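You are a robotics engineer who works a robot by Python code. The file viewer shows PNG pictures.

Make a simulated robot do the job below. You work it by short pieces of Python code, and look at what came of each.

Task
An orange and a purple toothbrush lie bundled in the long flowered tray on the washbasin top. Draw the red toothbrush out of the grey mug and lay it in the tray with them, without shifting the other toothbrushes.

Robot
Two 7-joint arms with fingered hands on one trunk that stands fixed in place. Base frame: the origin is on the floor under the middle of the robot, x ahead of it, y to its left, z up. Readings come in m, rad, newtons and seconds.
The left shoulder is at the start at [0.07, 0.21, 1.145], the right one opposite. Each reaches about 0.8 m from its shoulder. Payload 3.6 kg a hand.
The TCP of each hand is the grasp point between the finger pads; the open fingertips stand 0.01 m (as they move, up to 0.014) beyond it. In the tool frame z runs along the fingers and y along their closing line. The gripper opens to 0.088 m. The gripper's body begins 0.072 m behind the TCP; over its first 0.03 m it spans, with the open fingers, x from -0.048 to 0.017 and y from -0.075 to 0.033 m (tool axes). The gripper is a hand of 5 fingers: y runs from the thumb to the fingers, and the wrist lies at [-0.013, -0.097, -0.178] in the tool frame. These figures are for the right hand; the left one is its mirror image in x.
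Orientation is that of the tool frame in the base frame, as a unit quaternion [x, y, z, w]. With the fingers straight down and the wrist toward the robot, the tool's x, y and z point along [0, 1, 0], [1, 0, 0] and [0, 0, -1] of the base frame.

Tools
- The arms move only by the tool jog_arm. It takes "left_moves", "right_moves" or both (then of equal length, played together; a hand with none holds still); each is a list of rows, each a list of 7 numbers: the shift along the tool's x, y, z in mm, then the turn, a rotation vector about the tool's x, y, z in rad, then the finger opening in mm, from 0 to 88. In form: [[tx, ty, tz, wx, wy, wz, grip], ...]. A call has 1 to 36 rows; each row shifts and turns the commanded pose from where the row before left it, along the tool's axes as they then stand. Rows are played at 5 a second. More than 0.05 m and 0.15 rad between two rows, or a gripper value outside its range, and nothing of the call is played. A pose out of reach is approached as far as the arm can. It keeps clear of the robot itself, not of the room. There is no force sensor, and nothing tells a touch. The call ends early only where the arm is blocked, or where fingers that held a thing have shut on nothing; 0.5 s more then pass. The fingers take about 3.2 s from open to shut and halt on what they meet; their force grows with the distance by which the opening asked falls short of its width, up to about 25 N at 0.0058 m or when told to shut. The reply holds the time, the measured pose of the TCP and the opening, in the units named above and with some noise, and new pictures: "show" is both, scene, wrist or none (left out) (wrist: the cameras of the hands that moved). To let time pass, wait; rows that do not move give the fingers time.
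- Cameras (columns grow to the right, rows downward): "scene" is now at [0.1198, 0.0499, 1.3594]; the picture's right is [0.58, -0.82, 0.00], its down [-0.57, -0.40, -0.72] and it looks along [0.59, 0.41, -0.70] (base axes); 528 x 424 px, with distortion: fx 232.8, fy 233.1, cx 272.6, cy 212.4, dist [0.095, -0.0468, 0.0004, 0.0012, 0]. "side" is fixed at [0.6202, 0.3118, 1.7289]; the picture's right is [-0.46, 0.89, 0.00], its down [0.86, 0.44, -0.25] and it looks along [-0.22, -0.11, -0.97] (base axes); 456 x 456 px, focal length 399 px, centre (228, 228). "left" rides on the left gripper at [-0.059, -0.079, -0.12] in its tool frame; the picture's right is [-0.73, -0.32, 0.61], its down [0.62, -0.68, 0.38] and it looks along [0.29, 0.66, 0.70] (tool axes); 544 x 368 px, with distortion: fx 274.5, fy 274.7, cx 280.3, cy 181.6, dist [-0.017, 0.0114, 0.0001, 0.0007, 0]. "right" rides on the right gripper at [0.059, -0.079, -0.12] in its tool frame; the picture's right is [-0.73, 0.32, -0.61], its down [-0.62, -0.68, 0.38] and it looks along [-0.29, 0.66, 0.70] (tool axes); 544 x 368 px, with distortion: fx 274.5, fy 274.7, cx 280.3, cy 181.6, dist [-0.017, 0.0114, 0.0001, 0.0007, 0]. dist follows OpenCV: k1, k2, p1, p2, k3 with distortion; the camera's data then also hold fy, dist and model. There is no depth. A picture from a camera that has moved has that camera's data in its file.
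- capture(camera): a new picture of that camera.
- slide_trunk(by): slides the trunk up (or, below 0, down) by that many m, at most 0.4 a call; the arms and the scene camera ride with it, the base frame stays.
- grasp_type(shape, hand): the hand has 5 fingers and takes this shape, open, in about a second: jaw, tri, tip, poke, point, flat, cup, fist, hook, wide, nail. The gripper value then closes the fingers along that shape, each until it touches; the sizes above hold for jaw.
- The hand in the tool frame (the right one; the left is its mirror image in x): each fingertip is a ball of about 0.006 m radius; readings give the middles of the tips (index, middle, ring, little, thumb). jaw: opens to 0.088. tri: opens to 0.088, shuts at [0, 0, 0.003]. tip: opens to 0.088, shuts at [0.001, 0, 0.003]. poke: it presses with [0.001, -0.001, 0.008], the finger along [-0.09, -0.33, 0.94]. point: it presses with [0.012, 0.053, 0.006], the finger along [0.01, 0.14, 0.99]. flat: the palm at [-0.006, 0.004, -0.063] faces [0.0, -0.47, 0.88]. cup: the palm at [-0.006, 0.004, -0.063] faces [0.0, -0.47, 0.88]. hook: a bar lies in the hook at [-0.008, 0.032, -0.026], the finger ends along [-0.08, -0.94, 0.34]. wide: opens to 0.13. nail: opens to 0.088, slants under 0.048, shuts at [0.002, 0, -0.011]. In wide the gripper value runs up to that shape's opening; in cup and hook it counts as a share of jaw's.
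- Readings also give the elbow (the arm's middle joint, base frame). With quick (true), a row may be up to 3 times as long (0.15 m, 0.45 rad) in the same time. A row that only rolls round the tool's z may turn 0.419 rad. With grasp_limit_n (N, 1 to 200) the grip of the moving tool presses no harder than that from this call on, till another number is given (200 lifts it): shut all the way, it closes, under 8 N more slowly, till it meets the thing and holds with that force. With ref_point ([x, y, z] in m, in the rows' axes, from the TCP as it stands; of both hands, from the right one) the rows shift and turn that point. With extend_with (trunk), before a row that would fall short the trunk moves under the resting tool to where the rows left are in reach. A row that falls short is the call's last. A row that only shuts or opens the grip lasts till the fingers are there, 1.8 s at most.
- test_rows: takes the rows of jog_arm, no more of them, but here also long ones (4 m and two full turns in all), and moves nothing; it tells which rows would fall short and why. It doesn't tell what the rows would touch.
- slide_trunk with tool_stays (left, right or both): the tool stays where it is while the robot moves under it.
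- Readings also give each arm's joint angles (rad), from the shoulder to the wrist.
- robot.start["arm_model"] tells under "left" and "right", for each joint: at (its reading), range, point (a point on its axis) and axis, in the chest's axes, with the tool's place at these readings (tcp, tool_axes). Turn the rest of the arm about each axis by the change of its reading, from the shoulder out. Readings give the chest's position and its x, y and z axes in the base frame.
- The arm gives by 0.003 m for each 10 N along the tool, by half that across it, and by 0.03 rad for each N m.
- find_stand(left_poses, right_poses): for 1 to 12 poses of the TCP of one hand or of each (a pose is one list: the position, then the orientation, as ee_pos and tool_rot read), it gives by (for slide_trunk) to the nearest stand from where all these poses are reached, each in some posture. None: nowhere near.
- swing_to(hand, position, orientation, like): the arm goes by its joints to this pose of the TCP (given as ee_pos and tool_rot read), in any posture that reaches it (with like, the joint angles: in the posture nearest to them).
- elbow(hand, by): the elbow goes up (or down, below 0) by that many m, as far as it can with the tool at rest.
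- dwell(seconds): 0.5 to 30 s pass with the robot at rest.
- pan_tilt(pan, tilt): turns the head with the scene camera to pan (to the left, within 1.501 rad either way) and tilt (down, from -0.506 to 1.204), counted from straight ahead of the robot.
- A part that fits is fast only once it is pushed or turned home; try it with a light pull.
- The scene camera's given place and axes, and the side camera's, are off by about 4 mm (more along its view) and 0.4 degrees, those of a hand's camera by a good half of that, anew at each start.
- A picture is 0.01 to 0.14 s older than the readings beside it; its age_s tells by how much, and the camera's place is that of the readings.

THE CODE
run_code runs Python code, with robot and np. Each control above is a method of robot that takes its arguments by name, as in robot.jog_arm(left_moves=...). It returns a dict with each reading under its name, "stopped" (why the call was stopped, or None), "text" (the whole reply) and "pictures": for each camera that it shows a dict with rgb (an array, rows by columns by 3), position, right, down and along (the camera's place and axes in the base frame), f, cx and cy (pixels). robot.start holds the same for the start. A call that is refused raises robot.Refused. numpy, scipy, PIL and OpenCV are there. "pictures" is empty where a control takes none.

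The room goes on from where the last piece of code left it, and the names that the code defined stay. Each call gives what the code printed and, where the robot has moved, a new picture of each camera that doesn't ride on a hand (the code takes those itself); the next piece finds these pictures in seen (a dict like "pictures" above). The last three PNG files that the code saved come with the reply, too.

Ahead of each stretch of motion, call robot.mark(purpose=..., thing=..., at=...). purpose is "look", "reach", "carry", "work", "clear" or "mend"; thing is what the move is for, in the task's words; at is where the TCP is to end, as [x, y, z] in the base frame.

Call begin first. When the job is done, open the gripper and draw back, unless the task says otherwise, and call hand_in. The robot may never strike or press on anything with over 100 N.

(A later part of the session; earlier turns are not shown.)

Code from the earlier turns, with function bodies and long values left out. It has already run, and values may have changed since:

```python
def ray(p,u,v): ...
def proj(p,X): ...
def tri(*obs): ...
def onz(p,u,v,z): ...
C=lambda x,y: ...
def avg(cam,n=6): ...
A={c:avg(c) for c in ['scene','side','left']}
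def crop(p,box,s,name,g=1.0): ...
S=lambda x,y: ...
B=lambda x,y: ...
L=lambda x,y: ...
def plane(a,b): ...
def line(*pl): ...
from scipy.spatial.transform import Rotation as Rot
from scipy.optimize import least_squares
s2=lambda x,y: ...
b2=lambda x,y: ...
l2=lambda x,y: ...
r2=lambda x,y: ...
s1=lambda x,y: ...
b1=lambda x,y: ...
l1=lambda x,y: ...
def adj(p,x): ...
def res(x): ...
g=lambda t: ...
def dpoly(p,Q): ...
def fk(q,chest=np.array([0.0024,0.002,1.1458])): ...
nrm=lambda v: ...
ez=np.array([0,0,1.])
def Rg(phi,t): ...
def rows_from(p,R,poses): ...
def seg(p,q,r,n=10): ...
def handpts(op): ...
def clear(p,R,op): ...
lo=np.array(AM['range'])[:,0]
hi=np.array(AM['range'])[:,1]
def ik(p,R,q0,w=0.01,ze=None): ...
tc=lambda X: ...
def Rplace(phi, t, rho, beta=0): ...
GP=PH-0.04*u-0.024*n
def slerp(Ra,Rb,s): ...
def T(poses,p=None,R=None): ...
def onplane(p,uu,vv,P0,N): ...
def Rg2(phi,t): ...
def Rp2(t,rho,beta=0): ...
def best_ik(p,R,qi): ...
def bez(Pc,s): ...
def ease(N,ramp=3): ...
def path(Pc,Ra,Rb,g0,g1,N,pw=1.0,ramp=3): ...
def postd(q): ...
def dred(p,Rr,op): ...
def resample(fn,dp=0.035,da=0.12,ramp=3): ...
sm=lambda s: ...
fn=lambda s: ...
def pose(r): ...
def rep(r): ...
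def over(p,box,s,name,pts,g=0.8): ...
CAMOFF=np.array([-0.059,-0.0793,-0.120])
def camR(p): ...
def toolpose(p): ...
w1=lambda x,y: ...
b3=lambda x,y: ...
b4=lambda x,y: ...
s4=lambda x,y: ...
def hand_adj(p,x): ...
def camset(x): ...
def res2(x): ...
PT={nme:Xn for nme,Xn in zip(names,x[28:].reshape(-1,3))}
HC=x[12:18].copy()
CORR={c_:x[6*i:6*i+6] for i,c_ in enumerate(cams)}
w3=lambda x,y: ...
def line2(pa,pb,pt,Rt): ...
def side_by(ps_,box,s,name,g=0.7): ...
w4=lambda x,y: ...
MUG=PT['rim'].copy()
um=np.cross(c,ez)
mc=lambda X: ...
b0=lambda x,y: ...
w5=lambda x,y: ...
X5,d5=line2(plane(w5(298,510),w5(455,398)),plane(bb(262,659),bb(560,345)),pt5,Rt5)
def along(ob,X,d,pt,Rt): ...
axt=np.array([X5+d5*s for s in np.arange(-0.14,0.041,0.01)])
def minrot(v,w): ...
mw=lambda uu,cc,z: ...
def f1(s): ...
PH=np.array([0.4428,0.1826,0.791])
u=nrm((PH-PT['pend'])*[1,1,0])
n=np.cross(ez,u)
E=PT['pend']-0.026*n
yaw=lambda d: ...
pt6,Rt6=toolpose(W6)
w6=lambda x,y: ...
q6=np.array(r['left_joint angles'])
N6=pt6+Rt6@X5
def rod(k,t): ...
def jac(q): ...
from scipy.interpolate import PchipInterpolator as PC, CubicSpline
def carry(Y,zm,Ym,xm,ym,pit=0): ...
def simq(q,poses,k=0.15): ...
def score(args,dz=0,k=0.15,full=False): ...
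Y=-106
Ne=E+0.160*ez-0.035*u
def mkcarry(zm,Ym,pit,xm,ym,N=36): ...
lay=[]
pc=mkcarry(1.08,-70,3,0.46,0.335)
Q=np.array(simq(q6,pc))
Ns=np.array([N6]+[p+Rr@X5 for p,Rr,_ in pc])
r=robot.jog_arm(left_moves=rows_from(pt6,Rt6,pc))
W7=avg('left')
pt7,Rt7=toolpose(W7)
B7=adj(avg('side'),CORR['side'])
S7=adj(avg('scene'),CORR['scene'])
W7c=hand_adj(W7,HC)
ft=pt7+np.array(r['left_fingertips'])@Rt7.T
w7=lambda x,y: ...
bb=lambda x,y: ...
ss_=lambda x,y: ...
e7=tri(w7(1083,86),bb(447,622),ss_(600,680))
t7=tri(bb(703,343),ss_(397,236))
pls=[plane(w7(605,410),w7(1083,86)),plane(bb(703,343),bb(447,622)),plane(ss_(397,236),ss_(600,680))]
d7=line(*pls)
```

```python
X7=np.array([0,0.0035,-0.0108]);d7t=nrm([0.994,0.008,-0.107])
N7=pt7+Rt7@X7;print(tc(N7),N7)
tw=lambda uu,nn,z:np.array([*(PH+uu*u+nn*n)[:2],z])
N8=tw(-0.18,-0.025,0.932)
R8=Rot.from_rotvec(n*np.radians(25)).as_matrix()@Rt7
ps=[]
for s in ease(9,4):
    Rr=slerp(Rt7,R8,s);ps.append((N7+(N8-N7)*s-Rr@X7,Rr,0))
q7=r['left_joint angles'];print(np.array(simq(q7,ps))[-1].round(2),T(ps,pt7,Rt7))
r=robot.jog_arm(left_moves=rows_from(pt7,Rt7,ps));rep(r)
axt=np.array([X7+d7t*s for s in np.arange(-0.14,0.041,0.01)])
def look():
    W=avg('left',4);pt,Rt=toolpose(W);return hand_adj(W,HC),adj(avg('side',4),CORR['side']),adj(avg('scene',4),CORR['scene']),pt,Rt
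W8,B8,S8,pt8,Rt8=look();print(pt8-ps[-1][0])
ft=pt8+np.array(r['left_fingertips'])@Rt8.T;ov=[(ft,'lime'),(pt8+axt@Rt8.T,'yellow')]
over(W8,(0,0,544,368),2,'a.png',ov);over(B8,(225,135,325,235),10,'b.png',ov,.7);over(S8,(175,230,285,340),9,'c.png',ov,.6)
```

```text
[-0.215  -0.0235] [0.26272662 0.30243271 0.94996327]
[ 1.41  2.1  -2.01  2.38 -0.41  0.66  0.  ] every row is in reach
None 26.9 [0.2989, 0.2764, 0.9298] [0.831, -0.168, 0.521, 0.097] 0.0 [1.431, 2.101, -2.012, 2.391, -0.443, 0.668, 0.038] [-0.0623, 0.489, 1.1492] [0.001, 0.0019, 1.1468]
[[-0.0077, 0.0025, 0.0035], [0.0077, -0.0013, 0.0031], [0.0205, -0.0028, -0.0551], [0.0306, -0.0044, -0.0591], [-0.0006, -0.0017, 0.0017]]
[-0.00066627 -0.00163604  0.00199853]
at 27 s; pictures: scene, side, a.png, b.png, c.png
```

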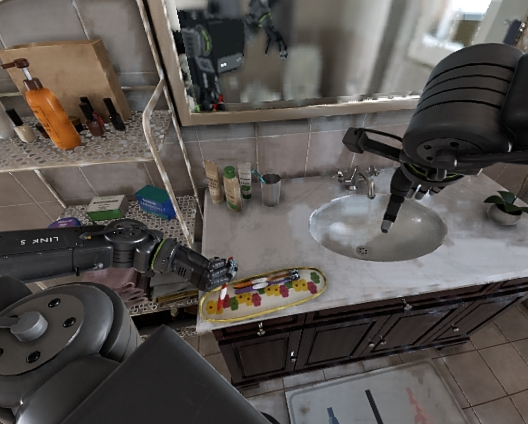

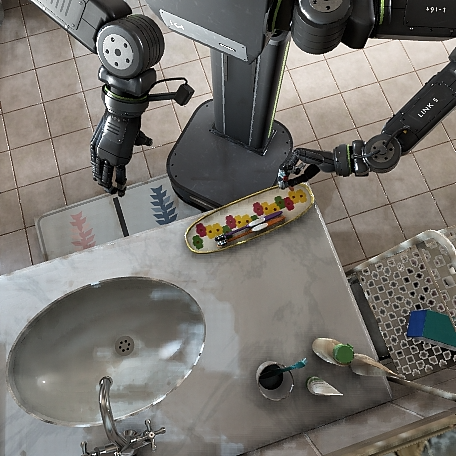

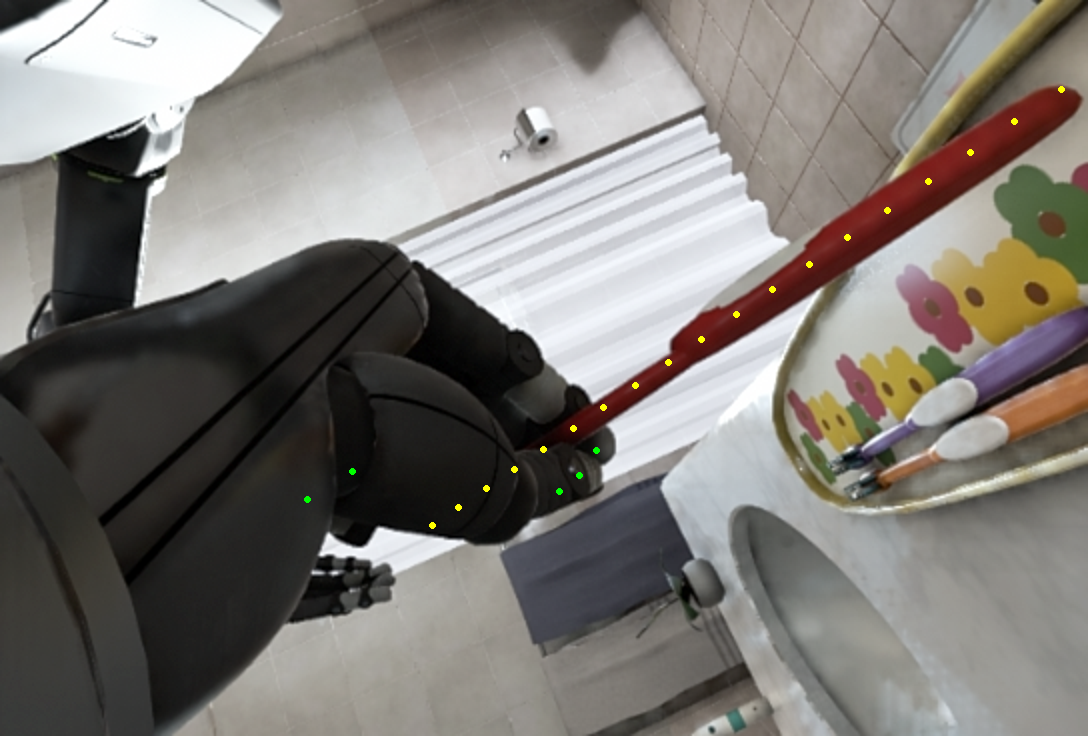

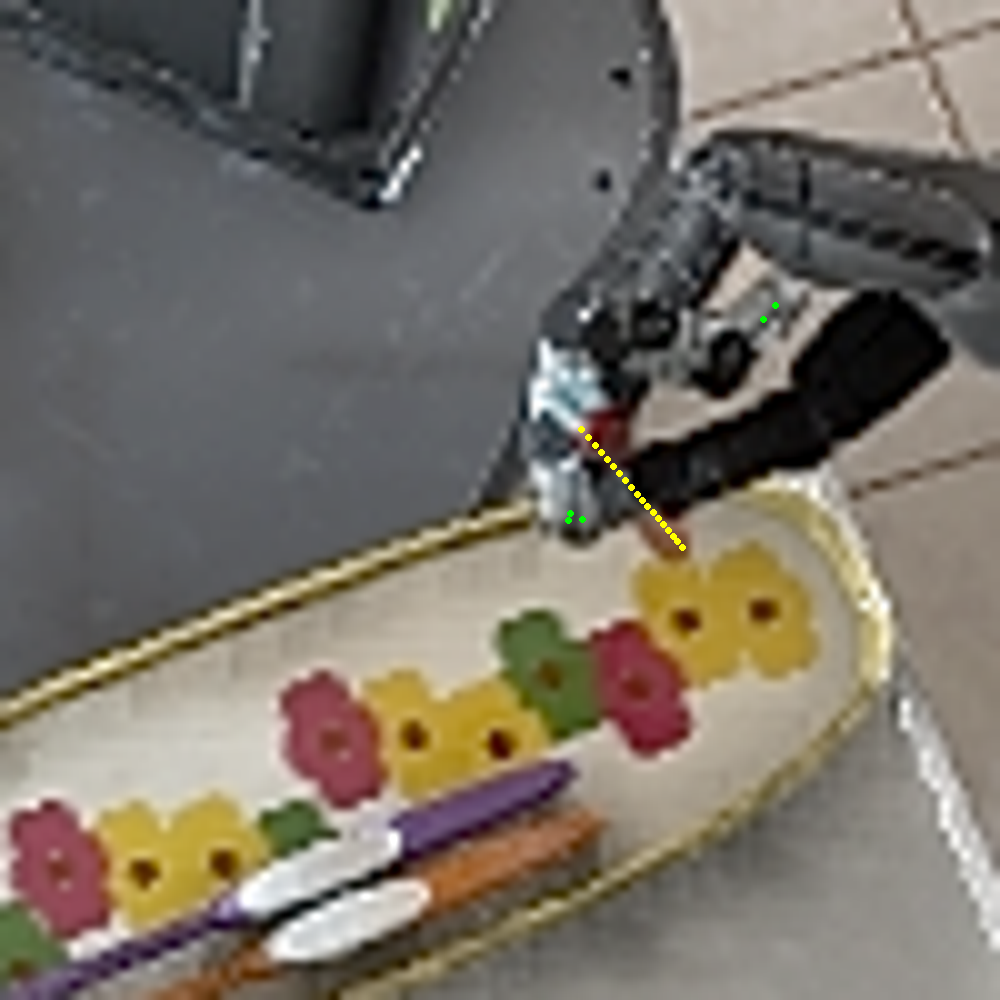

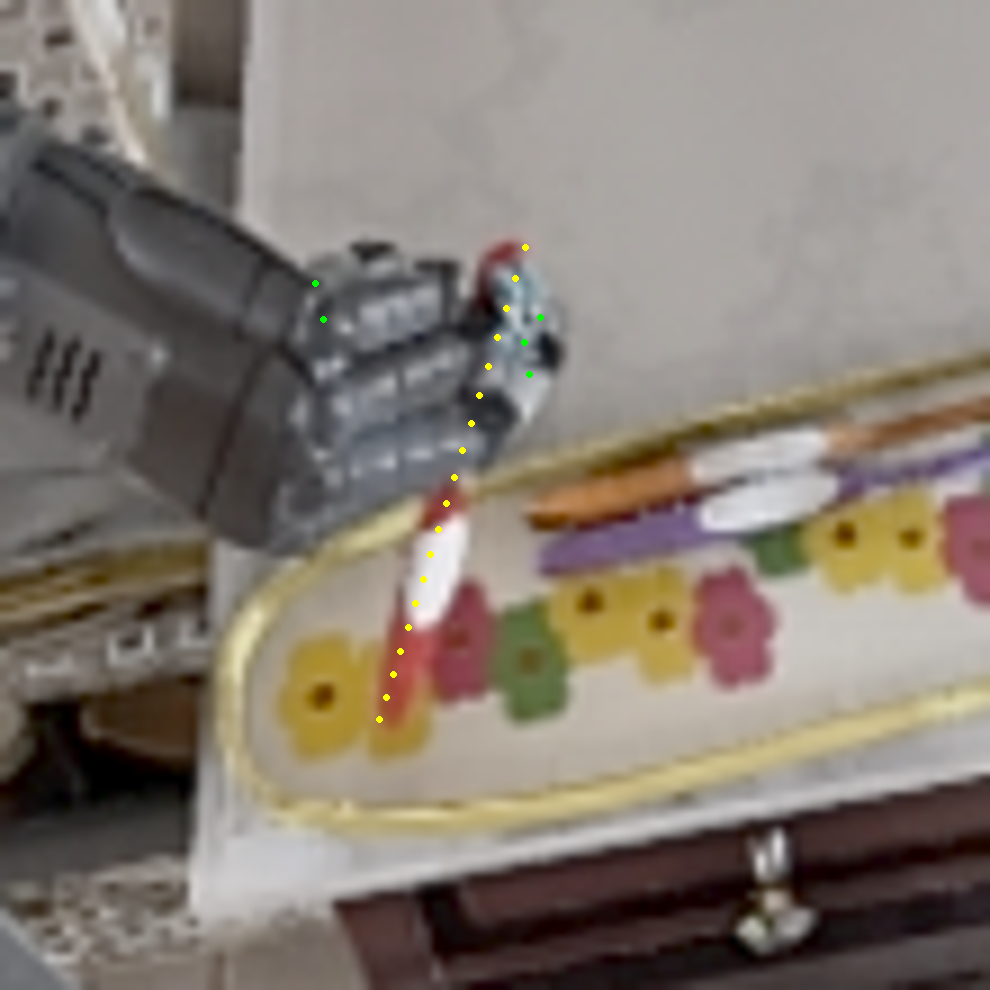

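```python
w_=lambda x,y:(W8,x/2-.5,y/2-.5)
e8=tri(w_(1082,97),(B8,225+675/10-.5,135+555/10-.5),(S8,175+392/9-.5,230+728/9-.5));print(e8,tc(e8[0]),Rt8.T@(e8[0]-pt8))
print('floor',tri(w_(1036,292),(B8,225+500/10-.5,135+743/10-.5),(S8,175+591/9-.5,230+602/9-.5)),onz(*w_(1036,292),0.787),PT['fy6'])
print('floor',tri(w_(974,297),(B8,225+414/10-.5,135+736/10-.5),(S8,175+662/9-.5,230+620/9-.5)),onz(*w_(974,297),0.787),PT['fy5'])
EN=Rt8.T@(e8[0]-pt8);d8=nrm(X7-EN)
def Rfinal(dt_,Ew,Nw,rho):
    aw=nrm(Nw-Ew);yw=-n*np.cos(np.radians(rho))-ez*np.sin(np.radians(rho));yw=nrm(yw-aw*(yw@aw))
    yt=nrm(np.array([0,1,0.])-dt_*dt_[1])
    return np.stack([aw,yw,np.cross(aw,yw)],1)@np.stack([dt_,yt,np.cross(dt_,yt)],1).T
q8=r['left_joint angles']
for rho in [-10,-20,-15]:
    E9=tw(-0.183,-0.022,0.800);N9=tw(-0.043,-0.0225,0.822)
    R9=Rfinal(d8,E9,N9,rho);ps=[]
    for s in ease(18,5):
        Rr=slerp(Rt8,R9,s);ps.append((e8[0]+(E9-e8[0])*s-Rr@EN,Rr,0))
    Q=np.array(simq(q8,ps));print(rho,Q[-1].round(2),np.abs(np.diff(Q,axis=0)).max(0).round(2),np.minimum(Q-lo,hi-Q).min(0).round(2),np.min([postd(q) for q in Q],0),T(ps,pt8,Rt8))
print(tc(ps[-1][0]),ps[-1][0],[round((p+Rr@CAMOFF)[2],3) for p,Rr,_ in ps])
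```

```text
(array([0.2474, 0.2971, 0.7967]), [0.0017, 0.0013, 0.0009]) [-0.2234 -0.0374] [-0.14322364  0.00250255  0.00849125]
floor (array([0.3067, 0.2798, 0.785 ]), [0.001, 0.0013, 0.0005]) [0.3052 0.2827 0.787 ] [0.30632151 0.27914068 0.78739393]
floor (array([0.3145, 0.2599, 0.7849]), [0.0009, 0.001, 0.0002]) [0.3132 0.2629 0.787 ] [0.31401984 0.25892006 0.78695297]
-10 [ 1.26  0.93 -1.7   1.61 -0.92  1.3   1.29] [0.05 0.09 0.09 0.08 0.09 0.07 0.17] [1.55 0.48 0.56 0.13 1.89 0.12 1.71] [0.115 0.107] every row is in reach
-20 [ 1.27  0.88 -1.77  1.46 -0.72  1.39  1.12] [0.04 0.09 0.08 0.09 0.07 0.07 0.15] [1.55 0.48 0.56 0.13 2.06 0.02 1.89] [0.109 0.095] every row is in reach
-15 [ 1.27  0.91 -1.74  1.54 -0.82  1.34  1.2 ] [0.05 0.09 0.08 0.09 0.08 0.07 0.16] [1.55 0.48 0.56 0.13 1.98 0.07 1.8 ] [0.112 0.101] every row is in reach
[-0.0399 -0.0219] [0.39813205 0.19141787 0.81110391] [np.float64(0.931), np.float64(0.933), np.float64(0.936), np.float64(0.94), np.float64(0.944), np.float64(0.946), np.float64(0.947), np.float64(0.947), np.float64(0.946), np.float64(0.943), np.float64(0.94), np.float64(0.935), np.float64(0.929), np.float64(0.922), np.float64(0.916), np.float64(0.911), np.float64(0.907), np.float64(0.906)]
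at 27 s; pictures: scene, side
```

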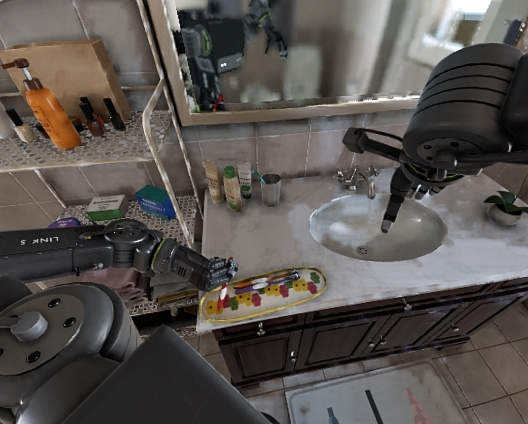

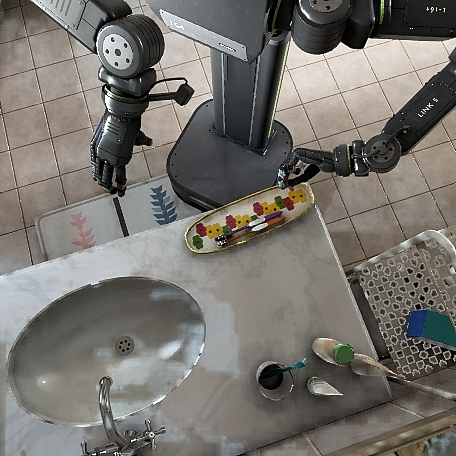

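```python
robot.mark(purpose="carry",thing="red toothbrush",at=[0.398,0.191,0.801])
r=robot.jog_arm(left_moves=rows_from(pt8,Rt8,ps));rep(r)
axt=np.array([X7+d8*s for s in np.arange(-0.14,0.041,0.01)])
W9,B9,S9,pt9,Rt9=look();print(pt9,pt9-ps[-1][0],tc(pt9))
ft=pt9+np.array(r['left_fingertips'])@Rt9.T;fl=np.array([PT[k_] for k_ in PT if k_[0]=='f'])
ov=[(ft,'lime'),(pt9+axt@Rt9.T,'yellow'),(fl,'cyan')]
over(W9,(220,20,544,308),4,'a.png',ov);over(B9,(195,165,305,260),10,'b.png',ov,.7);over(S9,(215,245,320,325),10,'c.png',ov,.7)
```

```text
None 31.0 [0.399, 0.1911, 0.811] [0.927, -0.353, -0.031, 0.122] 0.0 [1.309, 0.909, -1.784, 1.552, -0.799, 1.318, 1.194] [0.2722, 0.435, 1.0853] [0.0029, 0.0015, 1.1459]
[[-0.0088, 0.0022, 0.0027], [0.0063, -0.0019, 0.002], [0.0205, -0.0028, -0.0551], [0.0306, -0.0044, -0.0591], [-0.0006, -0.0017, 0.0017]]
[0.39856282 0.19362843 0.8108258 ] [ 0.00043077  0.00221056 -0.00027811] [-0.041  -0.0199]
at 31 s; pictures: scene, side, a.png, b.png, c.png
```

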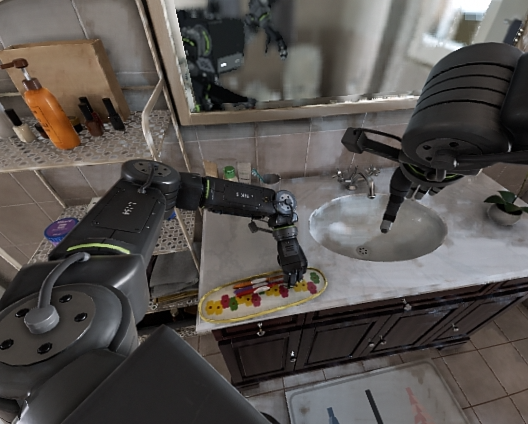

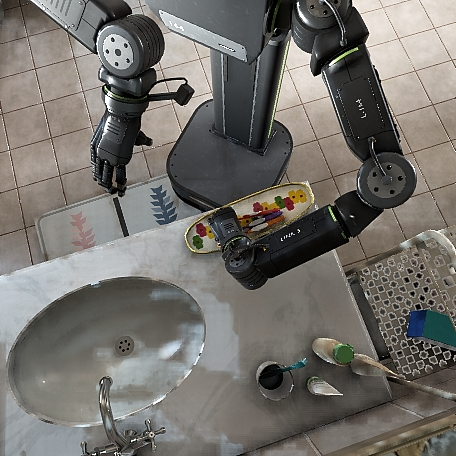

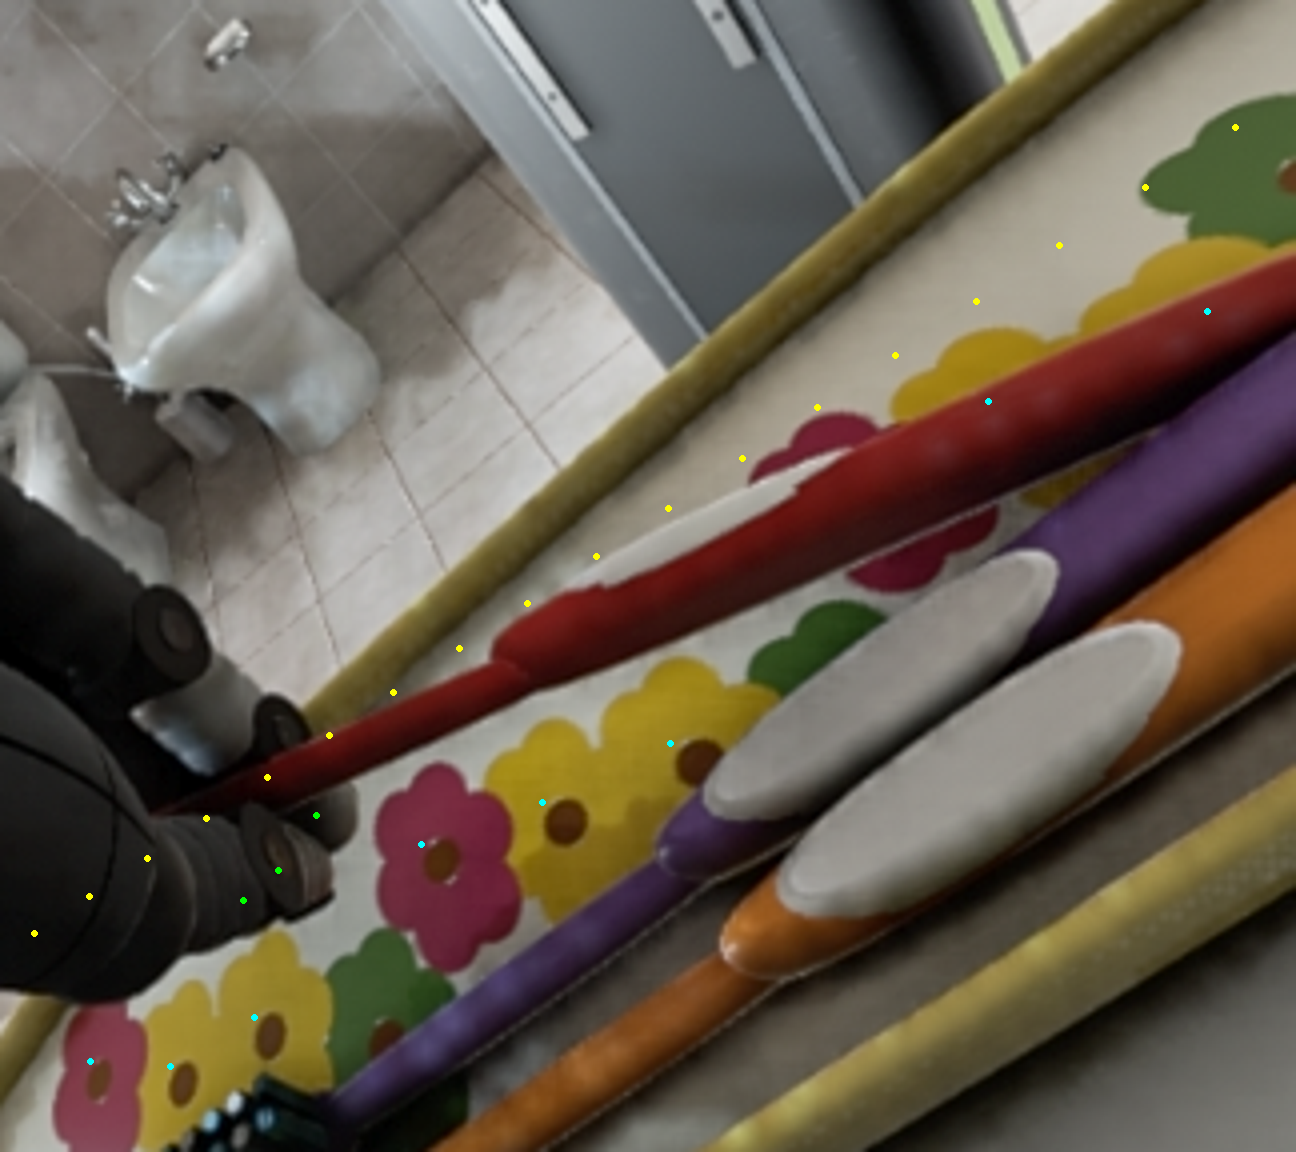

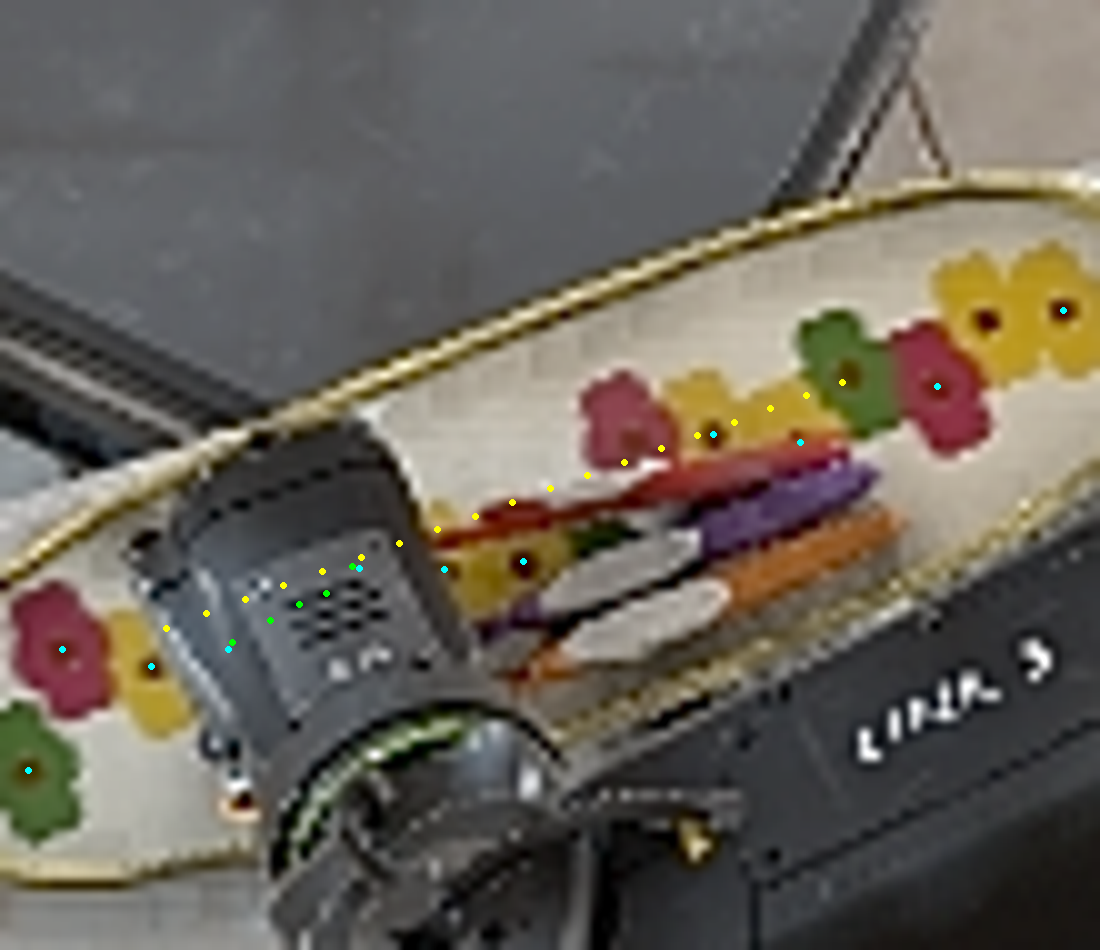

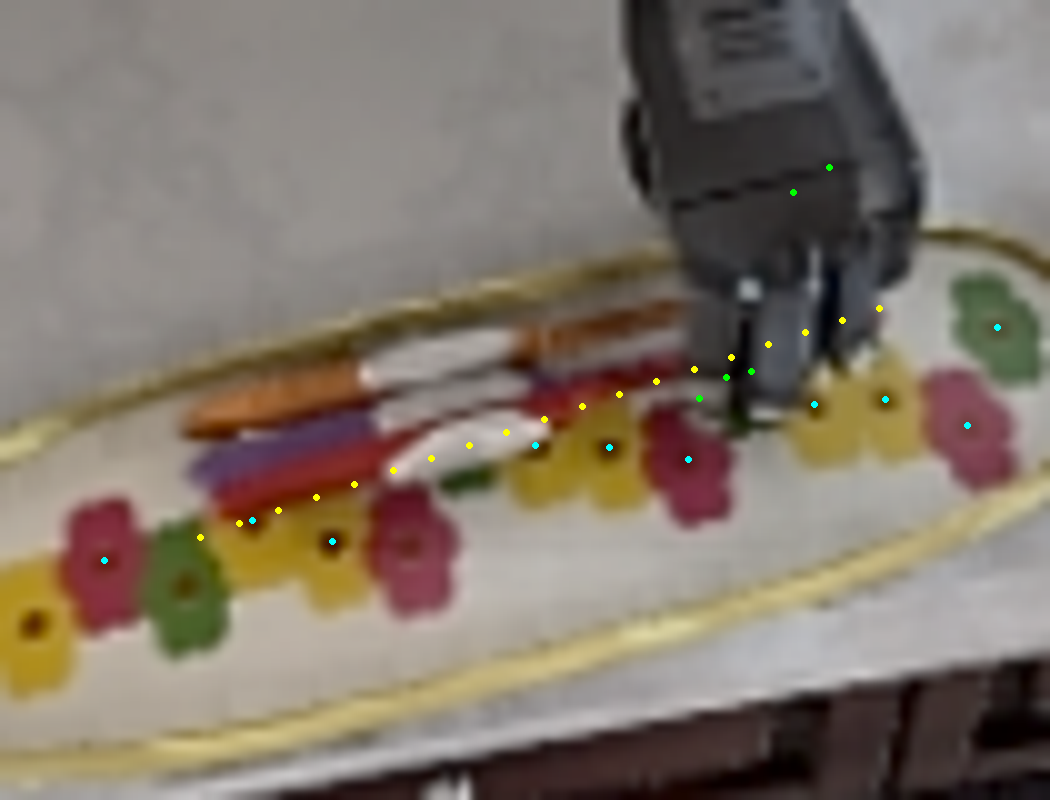

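```python
w9=lambda x,y:(W9,220+x/4-.5,20+y/4-.5)
bb=lambda x,y:(B9,195+x/10-.5,165+y/10-.5)
ss_=lambda x,y:(S9,215+x/10-.5,245+y/10-.5)
e9=tri(bb(850,446),ss_(212,506));print(e9,tc(e9[0]))
pe=tri(bb(878,470),ss_(190,472));print(pe,tc(pe[0]),tc(PT['pend']))
obs={'fy4':(699,763),'fy3':(565,822),'fp2':(441,862),'fy2':(270,1036),'fy1':(183,1085),'fp':(98,1081)}
Wx={k_:w9(*v) for k_,v in obs.items()}
s_=least_squares(lambda d:np.concatenate([proj(W9,PT[k_]+d)[0]-Wx[k_][1:] for k_ in obs]),np.zeros(3),x_scale=.001);DW=s_.x;print('tray seen from hand',DW.round(4),DW@u,DW@n,s_.fun.round(1))
W9b=adj(W9,np.r_[-DW,0,0,0])
pls=[plane((W9b,)+w9(330,765)[1:],(W9b,)+w9(1290,292)[1:]),plane(bb(440,535),bb(850,446)),plane(ss_(640,378),ss_(212,506))]
Nn=np.array([p[0] for p in pls]);dd=np.array([p[1] for p in pls])
for uu in [-0.18,-0.14,-0.09,-0.043]:
    x_=np.linalg.lstsq(np.stack([Nn@n,Nn@ez],1),dd-Nn@tw(uu,0,0),rcond=None);print(uu,x_[0].round(4),np.sqrt(x_[1]))
print('purple neck',tc(onz(*w9(500,1000),0.790+DW[2])),tc(onz(*w9(350,1100),0.790+DW[2])))
side_by([A['side'],B9],(250,195,300,235),14,'a.png',.8)
side_by([A['scene'],S9],(225,270,280,305),14,'b.png',.8)
```

```text
(array([0.3026, 0.2899, 0.7892]), [0.0005, 0.0005]) [-0.1764 -0.0075]
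(array([0.3056, 0.2991, 0.7918]), [0.0, 0.0]) [-0.18    0.0014] [-0.1805  0.    ]
tray seen from hand [ 0.0019  0.004  -0.0009] -0.0011170034749463913 0.004230168459613458 [-0.2 -0.3  0.  -0.4 -0.1  0.1 -0.1  0.5 -0.1  0.4  0.6 -0.2]
-0.18 [-0.0076  0.7893] [0.00096235]
-0.14 [-0.0116  0.7998] [0.00036746]
-0.09 [-0.0166  0.8129] [0.00037615]
-0.043 [-0.0213  0.8252] [0.00107514]
purple neck [-0.0553  0.0045] [-0.0298  0.0031]
at 31 s; pictures: a.png, b.png
```

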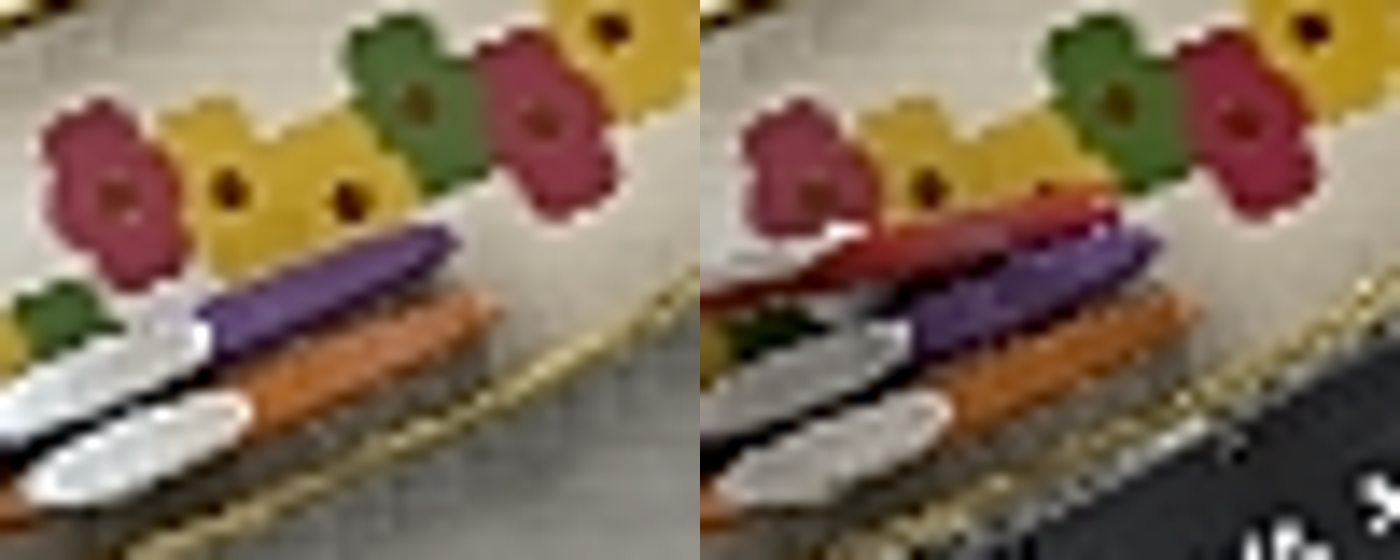

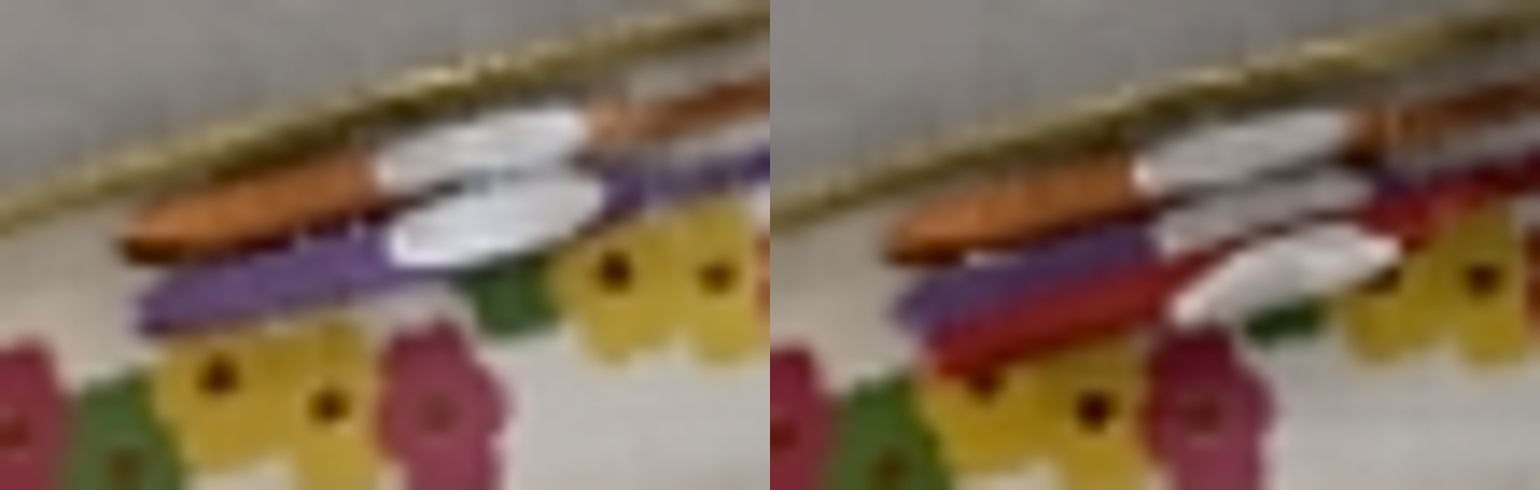

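```python
N9=pt9+Rt9@X7;ps=[]
for s in ease(6,3):
    Rr=yaw(7*min(1,s*1.3))@Rt9;ps.append((N9-0.005*s*s*ez-Rr@X7,Rr,0))
print(np.array(simq(r['left_joint angles'],ps))[-1].round(2),T(ps,pt9,Rt9))
r=robot.jog_arm(left_moves=rows_from(pt9,Rt9,ps));rep(r)
W10,B10,S10,pt10,Rt10=look();print(pt10,pt10-ps[-1][0],tc(pt10))
ft=pt10+np.array(r['left_fingertips'])@Rt10.T
ov=[(ft,'lime'),(fl,'cyan')]
over(W10,(220,20,544,308),4,'a.png',ov);over(B10,(195,165,305,260),10,'b.png',ov,.7);over(S10,(215,245,320,325),10,'c.png',ov,.7)
```

```text
[ 1.3   0.95 -1.8   1.58 -0.77  1.22  1.23] every row is in reach
None 32.8 [0.3981, 0.1906, 0.8057] [0.946, -0.298, -0.026, 0.126] 0.0 [1.285, 0.951, -1.777, 1.585, -0.785, 1.227, 1.246] [0.2597, 0.443, 1.0841] [0.0029, 0.0015, 1.1459]
[[-0.0055, 0.0036, 0.0038], [0.0088, -0.0029, 0.0018], [0.0205, -0.0028, -0.0551], [0.0306, -0.0044, -0.0591], [-0.0003, -0.0005, 0.0022]]
[0.39749371 0.19122971 0.8050035 ] [-0.00102517 -0.00248666 -0.0008223 ] [-0.0403 -0.0224]
at 33 s; pictures: scene, side, a.png, b.png, c.png
```

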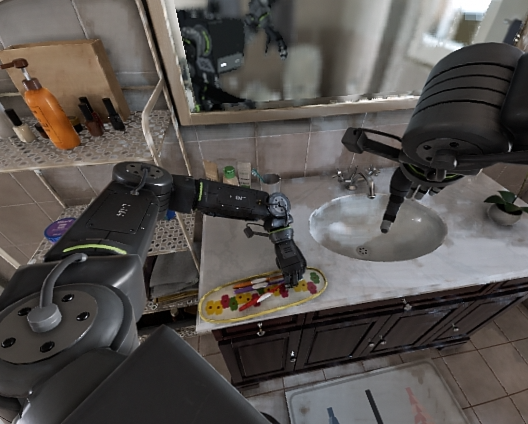

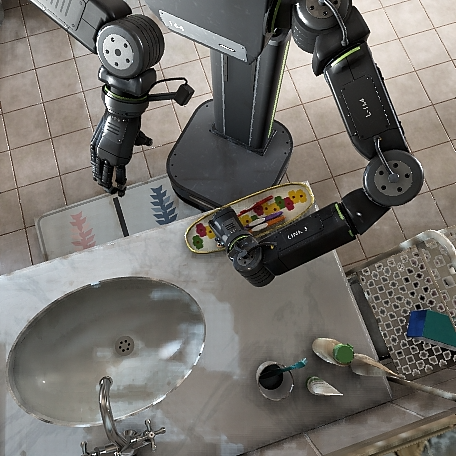

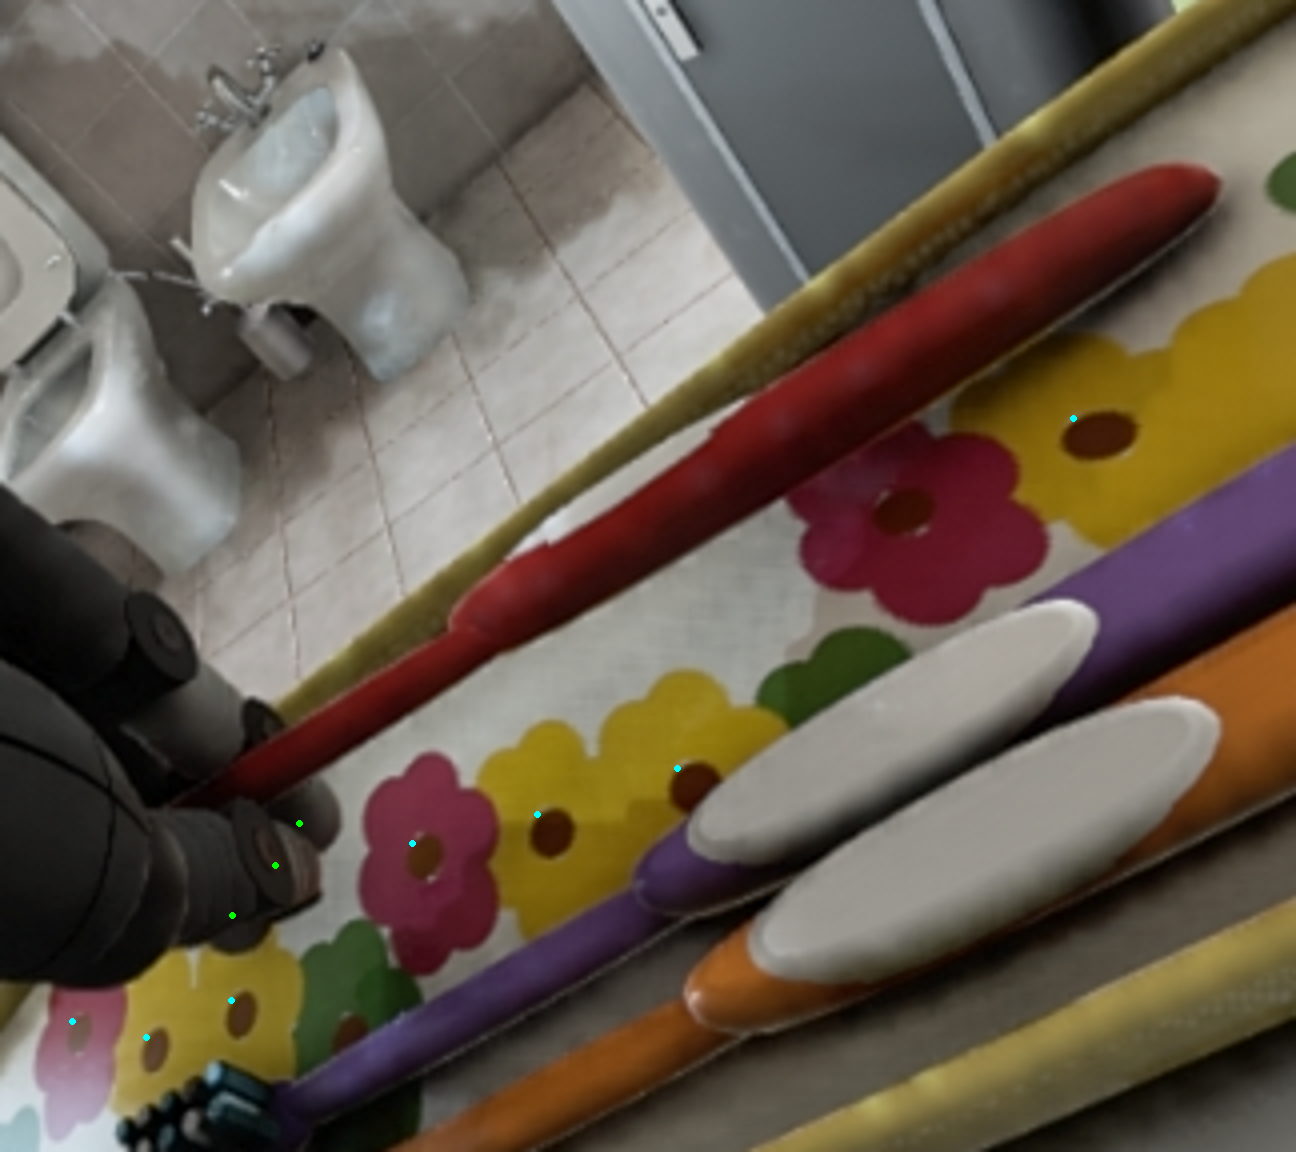

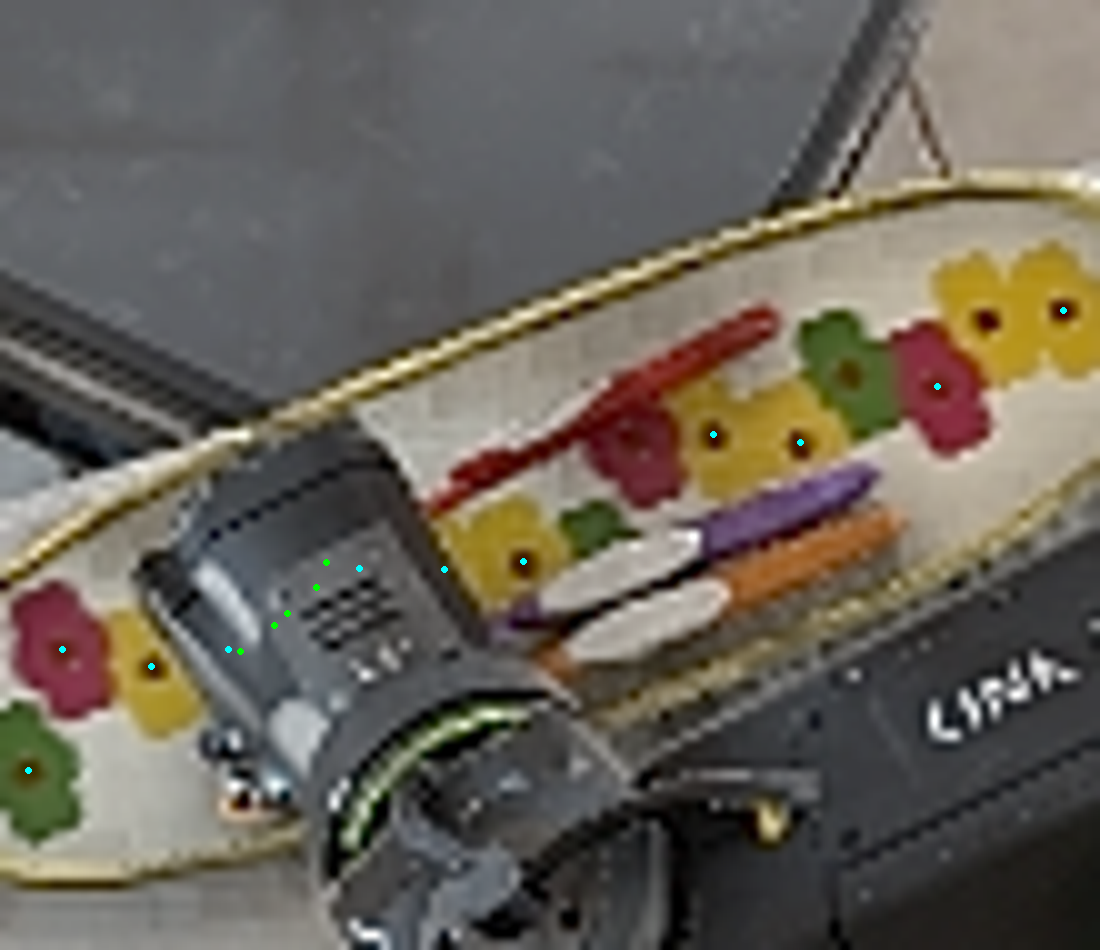

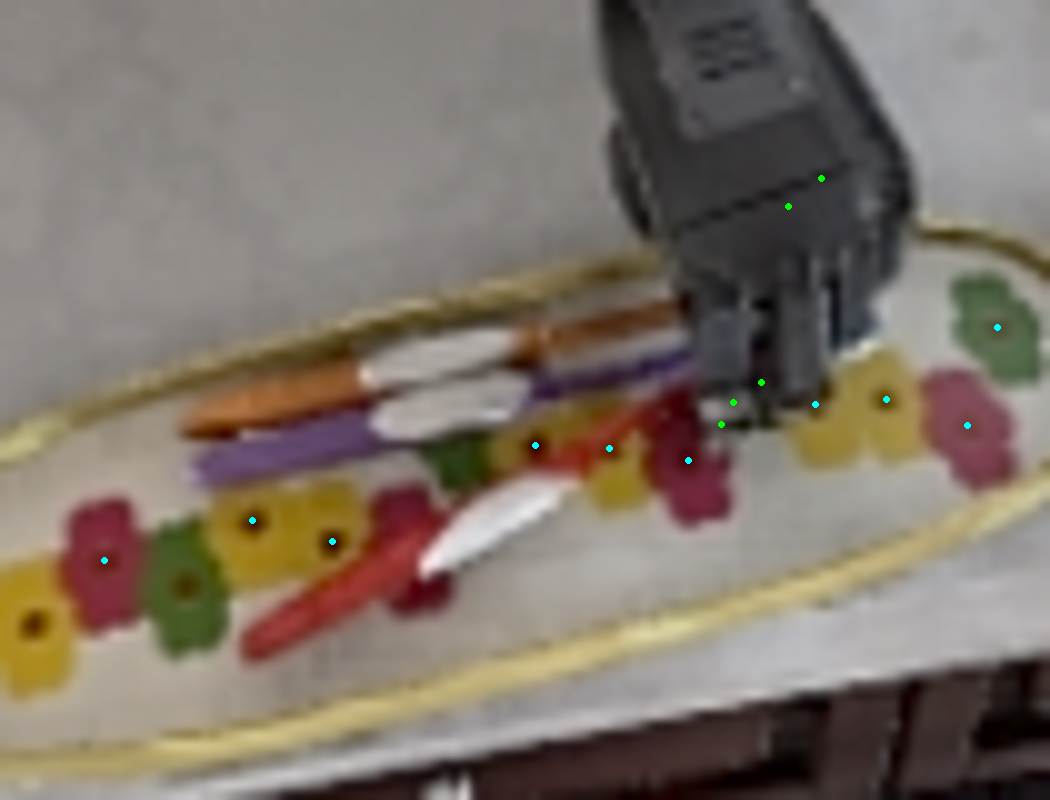

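```python
w_=lambda x,y:(W10,220+x/4-.5,20+y/4-.5)
bb=lambda x,y:(B10,195+x/10-.5,165+y/10-.5)
ss_=lambda x,y:(S10,215+x/10-.5,245+y/10-.5)
obs={'fy5':(1100,435),'fy4':(696,787),'fy3':(552,832),'fp2':(424,858),'fy2':(241,1014),'fy1':(154,1050)}
Wx={k_:w_(*v) for k_,v in obs.items()}
s_=least_squares(lambda d:np.concatenate([proj(W10,PT[k_]+d)[0]-Wx[k_][1:] for k_ in obs]),np.zeros(3),x_scale=.001);DW=s_.x;print('tray seen from hand',DW.round(4),DW@u,DW@n)
W10b=adj(W10,np.r_[-DW,0,0,0]);wb=lambda x,y:(W10b,)+w_(x,y)[1:]
e10=tri(bb(778,314),ss_(240,650),wb(1220,182));print(e10,tc(e10[0]))
pls=[plane(wb(270,770),wb(1220,182)),plane(bb(432,505),bb(778,314)),plane(ss_(660,408),ss_(240,650))]
Nn=np.array([p[0] for p in pls]);dd=np.array([p[1] for p in pls])
for uu in [-0.18,-0.14,-0.09,-0.043]:
    x_=np.linalg.lstsq(np.stack([Nn@n,Nn@ez],1),dd-Nn@tw(uu,0,0),rcond=None);print(uu,x_[0].round(4),np.sqrt(x_[1]),(Rt10.T@(tw(uu,*x_[0])+DW-pt10)).round(4))
print('before',Rt9.T@(e9[0]+DW-pt9))
RR_=avg('right',4);crop(RR_,(0,150,160,330),6,'a.png',.5)
crop(S10,(272,255,312,298),24,'b.png',.45)
crop(W10,(235,160,335,270),10,'c.png',.45)
```

```text
tray seen from hand [ 0.0012  0.0023 -0.0013] -0.0005658165678524451 0.002500617111701627
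(array([0.2792, 0.2603, 0.7878]), [0.0007, 0.0007, 0.0011]) [-0.1754 -0.0453]
-0.18 [-0.0464  0.7862] [0.00071205] [-0.1421  0.0045  0.0181]
-0.14 [-0.0395  0.7963] [0.00037259] [-0.1014  0.0036  0.0085]
-0.09 [-0.0309  0.809 ] [5.17291055e-05] [-0.0505  0.0024 -0.0035]
-0.043 [-0.0228  0.8209] [0.00045059] [-0.0027  0.0013 -0.0148]
before [-0.1369349  -0.01531256  0.01545591]
at 33 s; pictures: a.png, b.png, c.png
```

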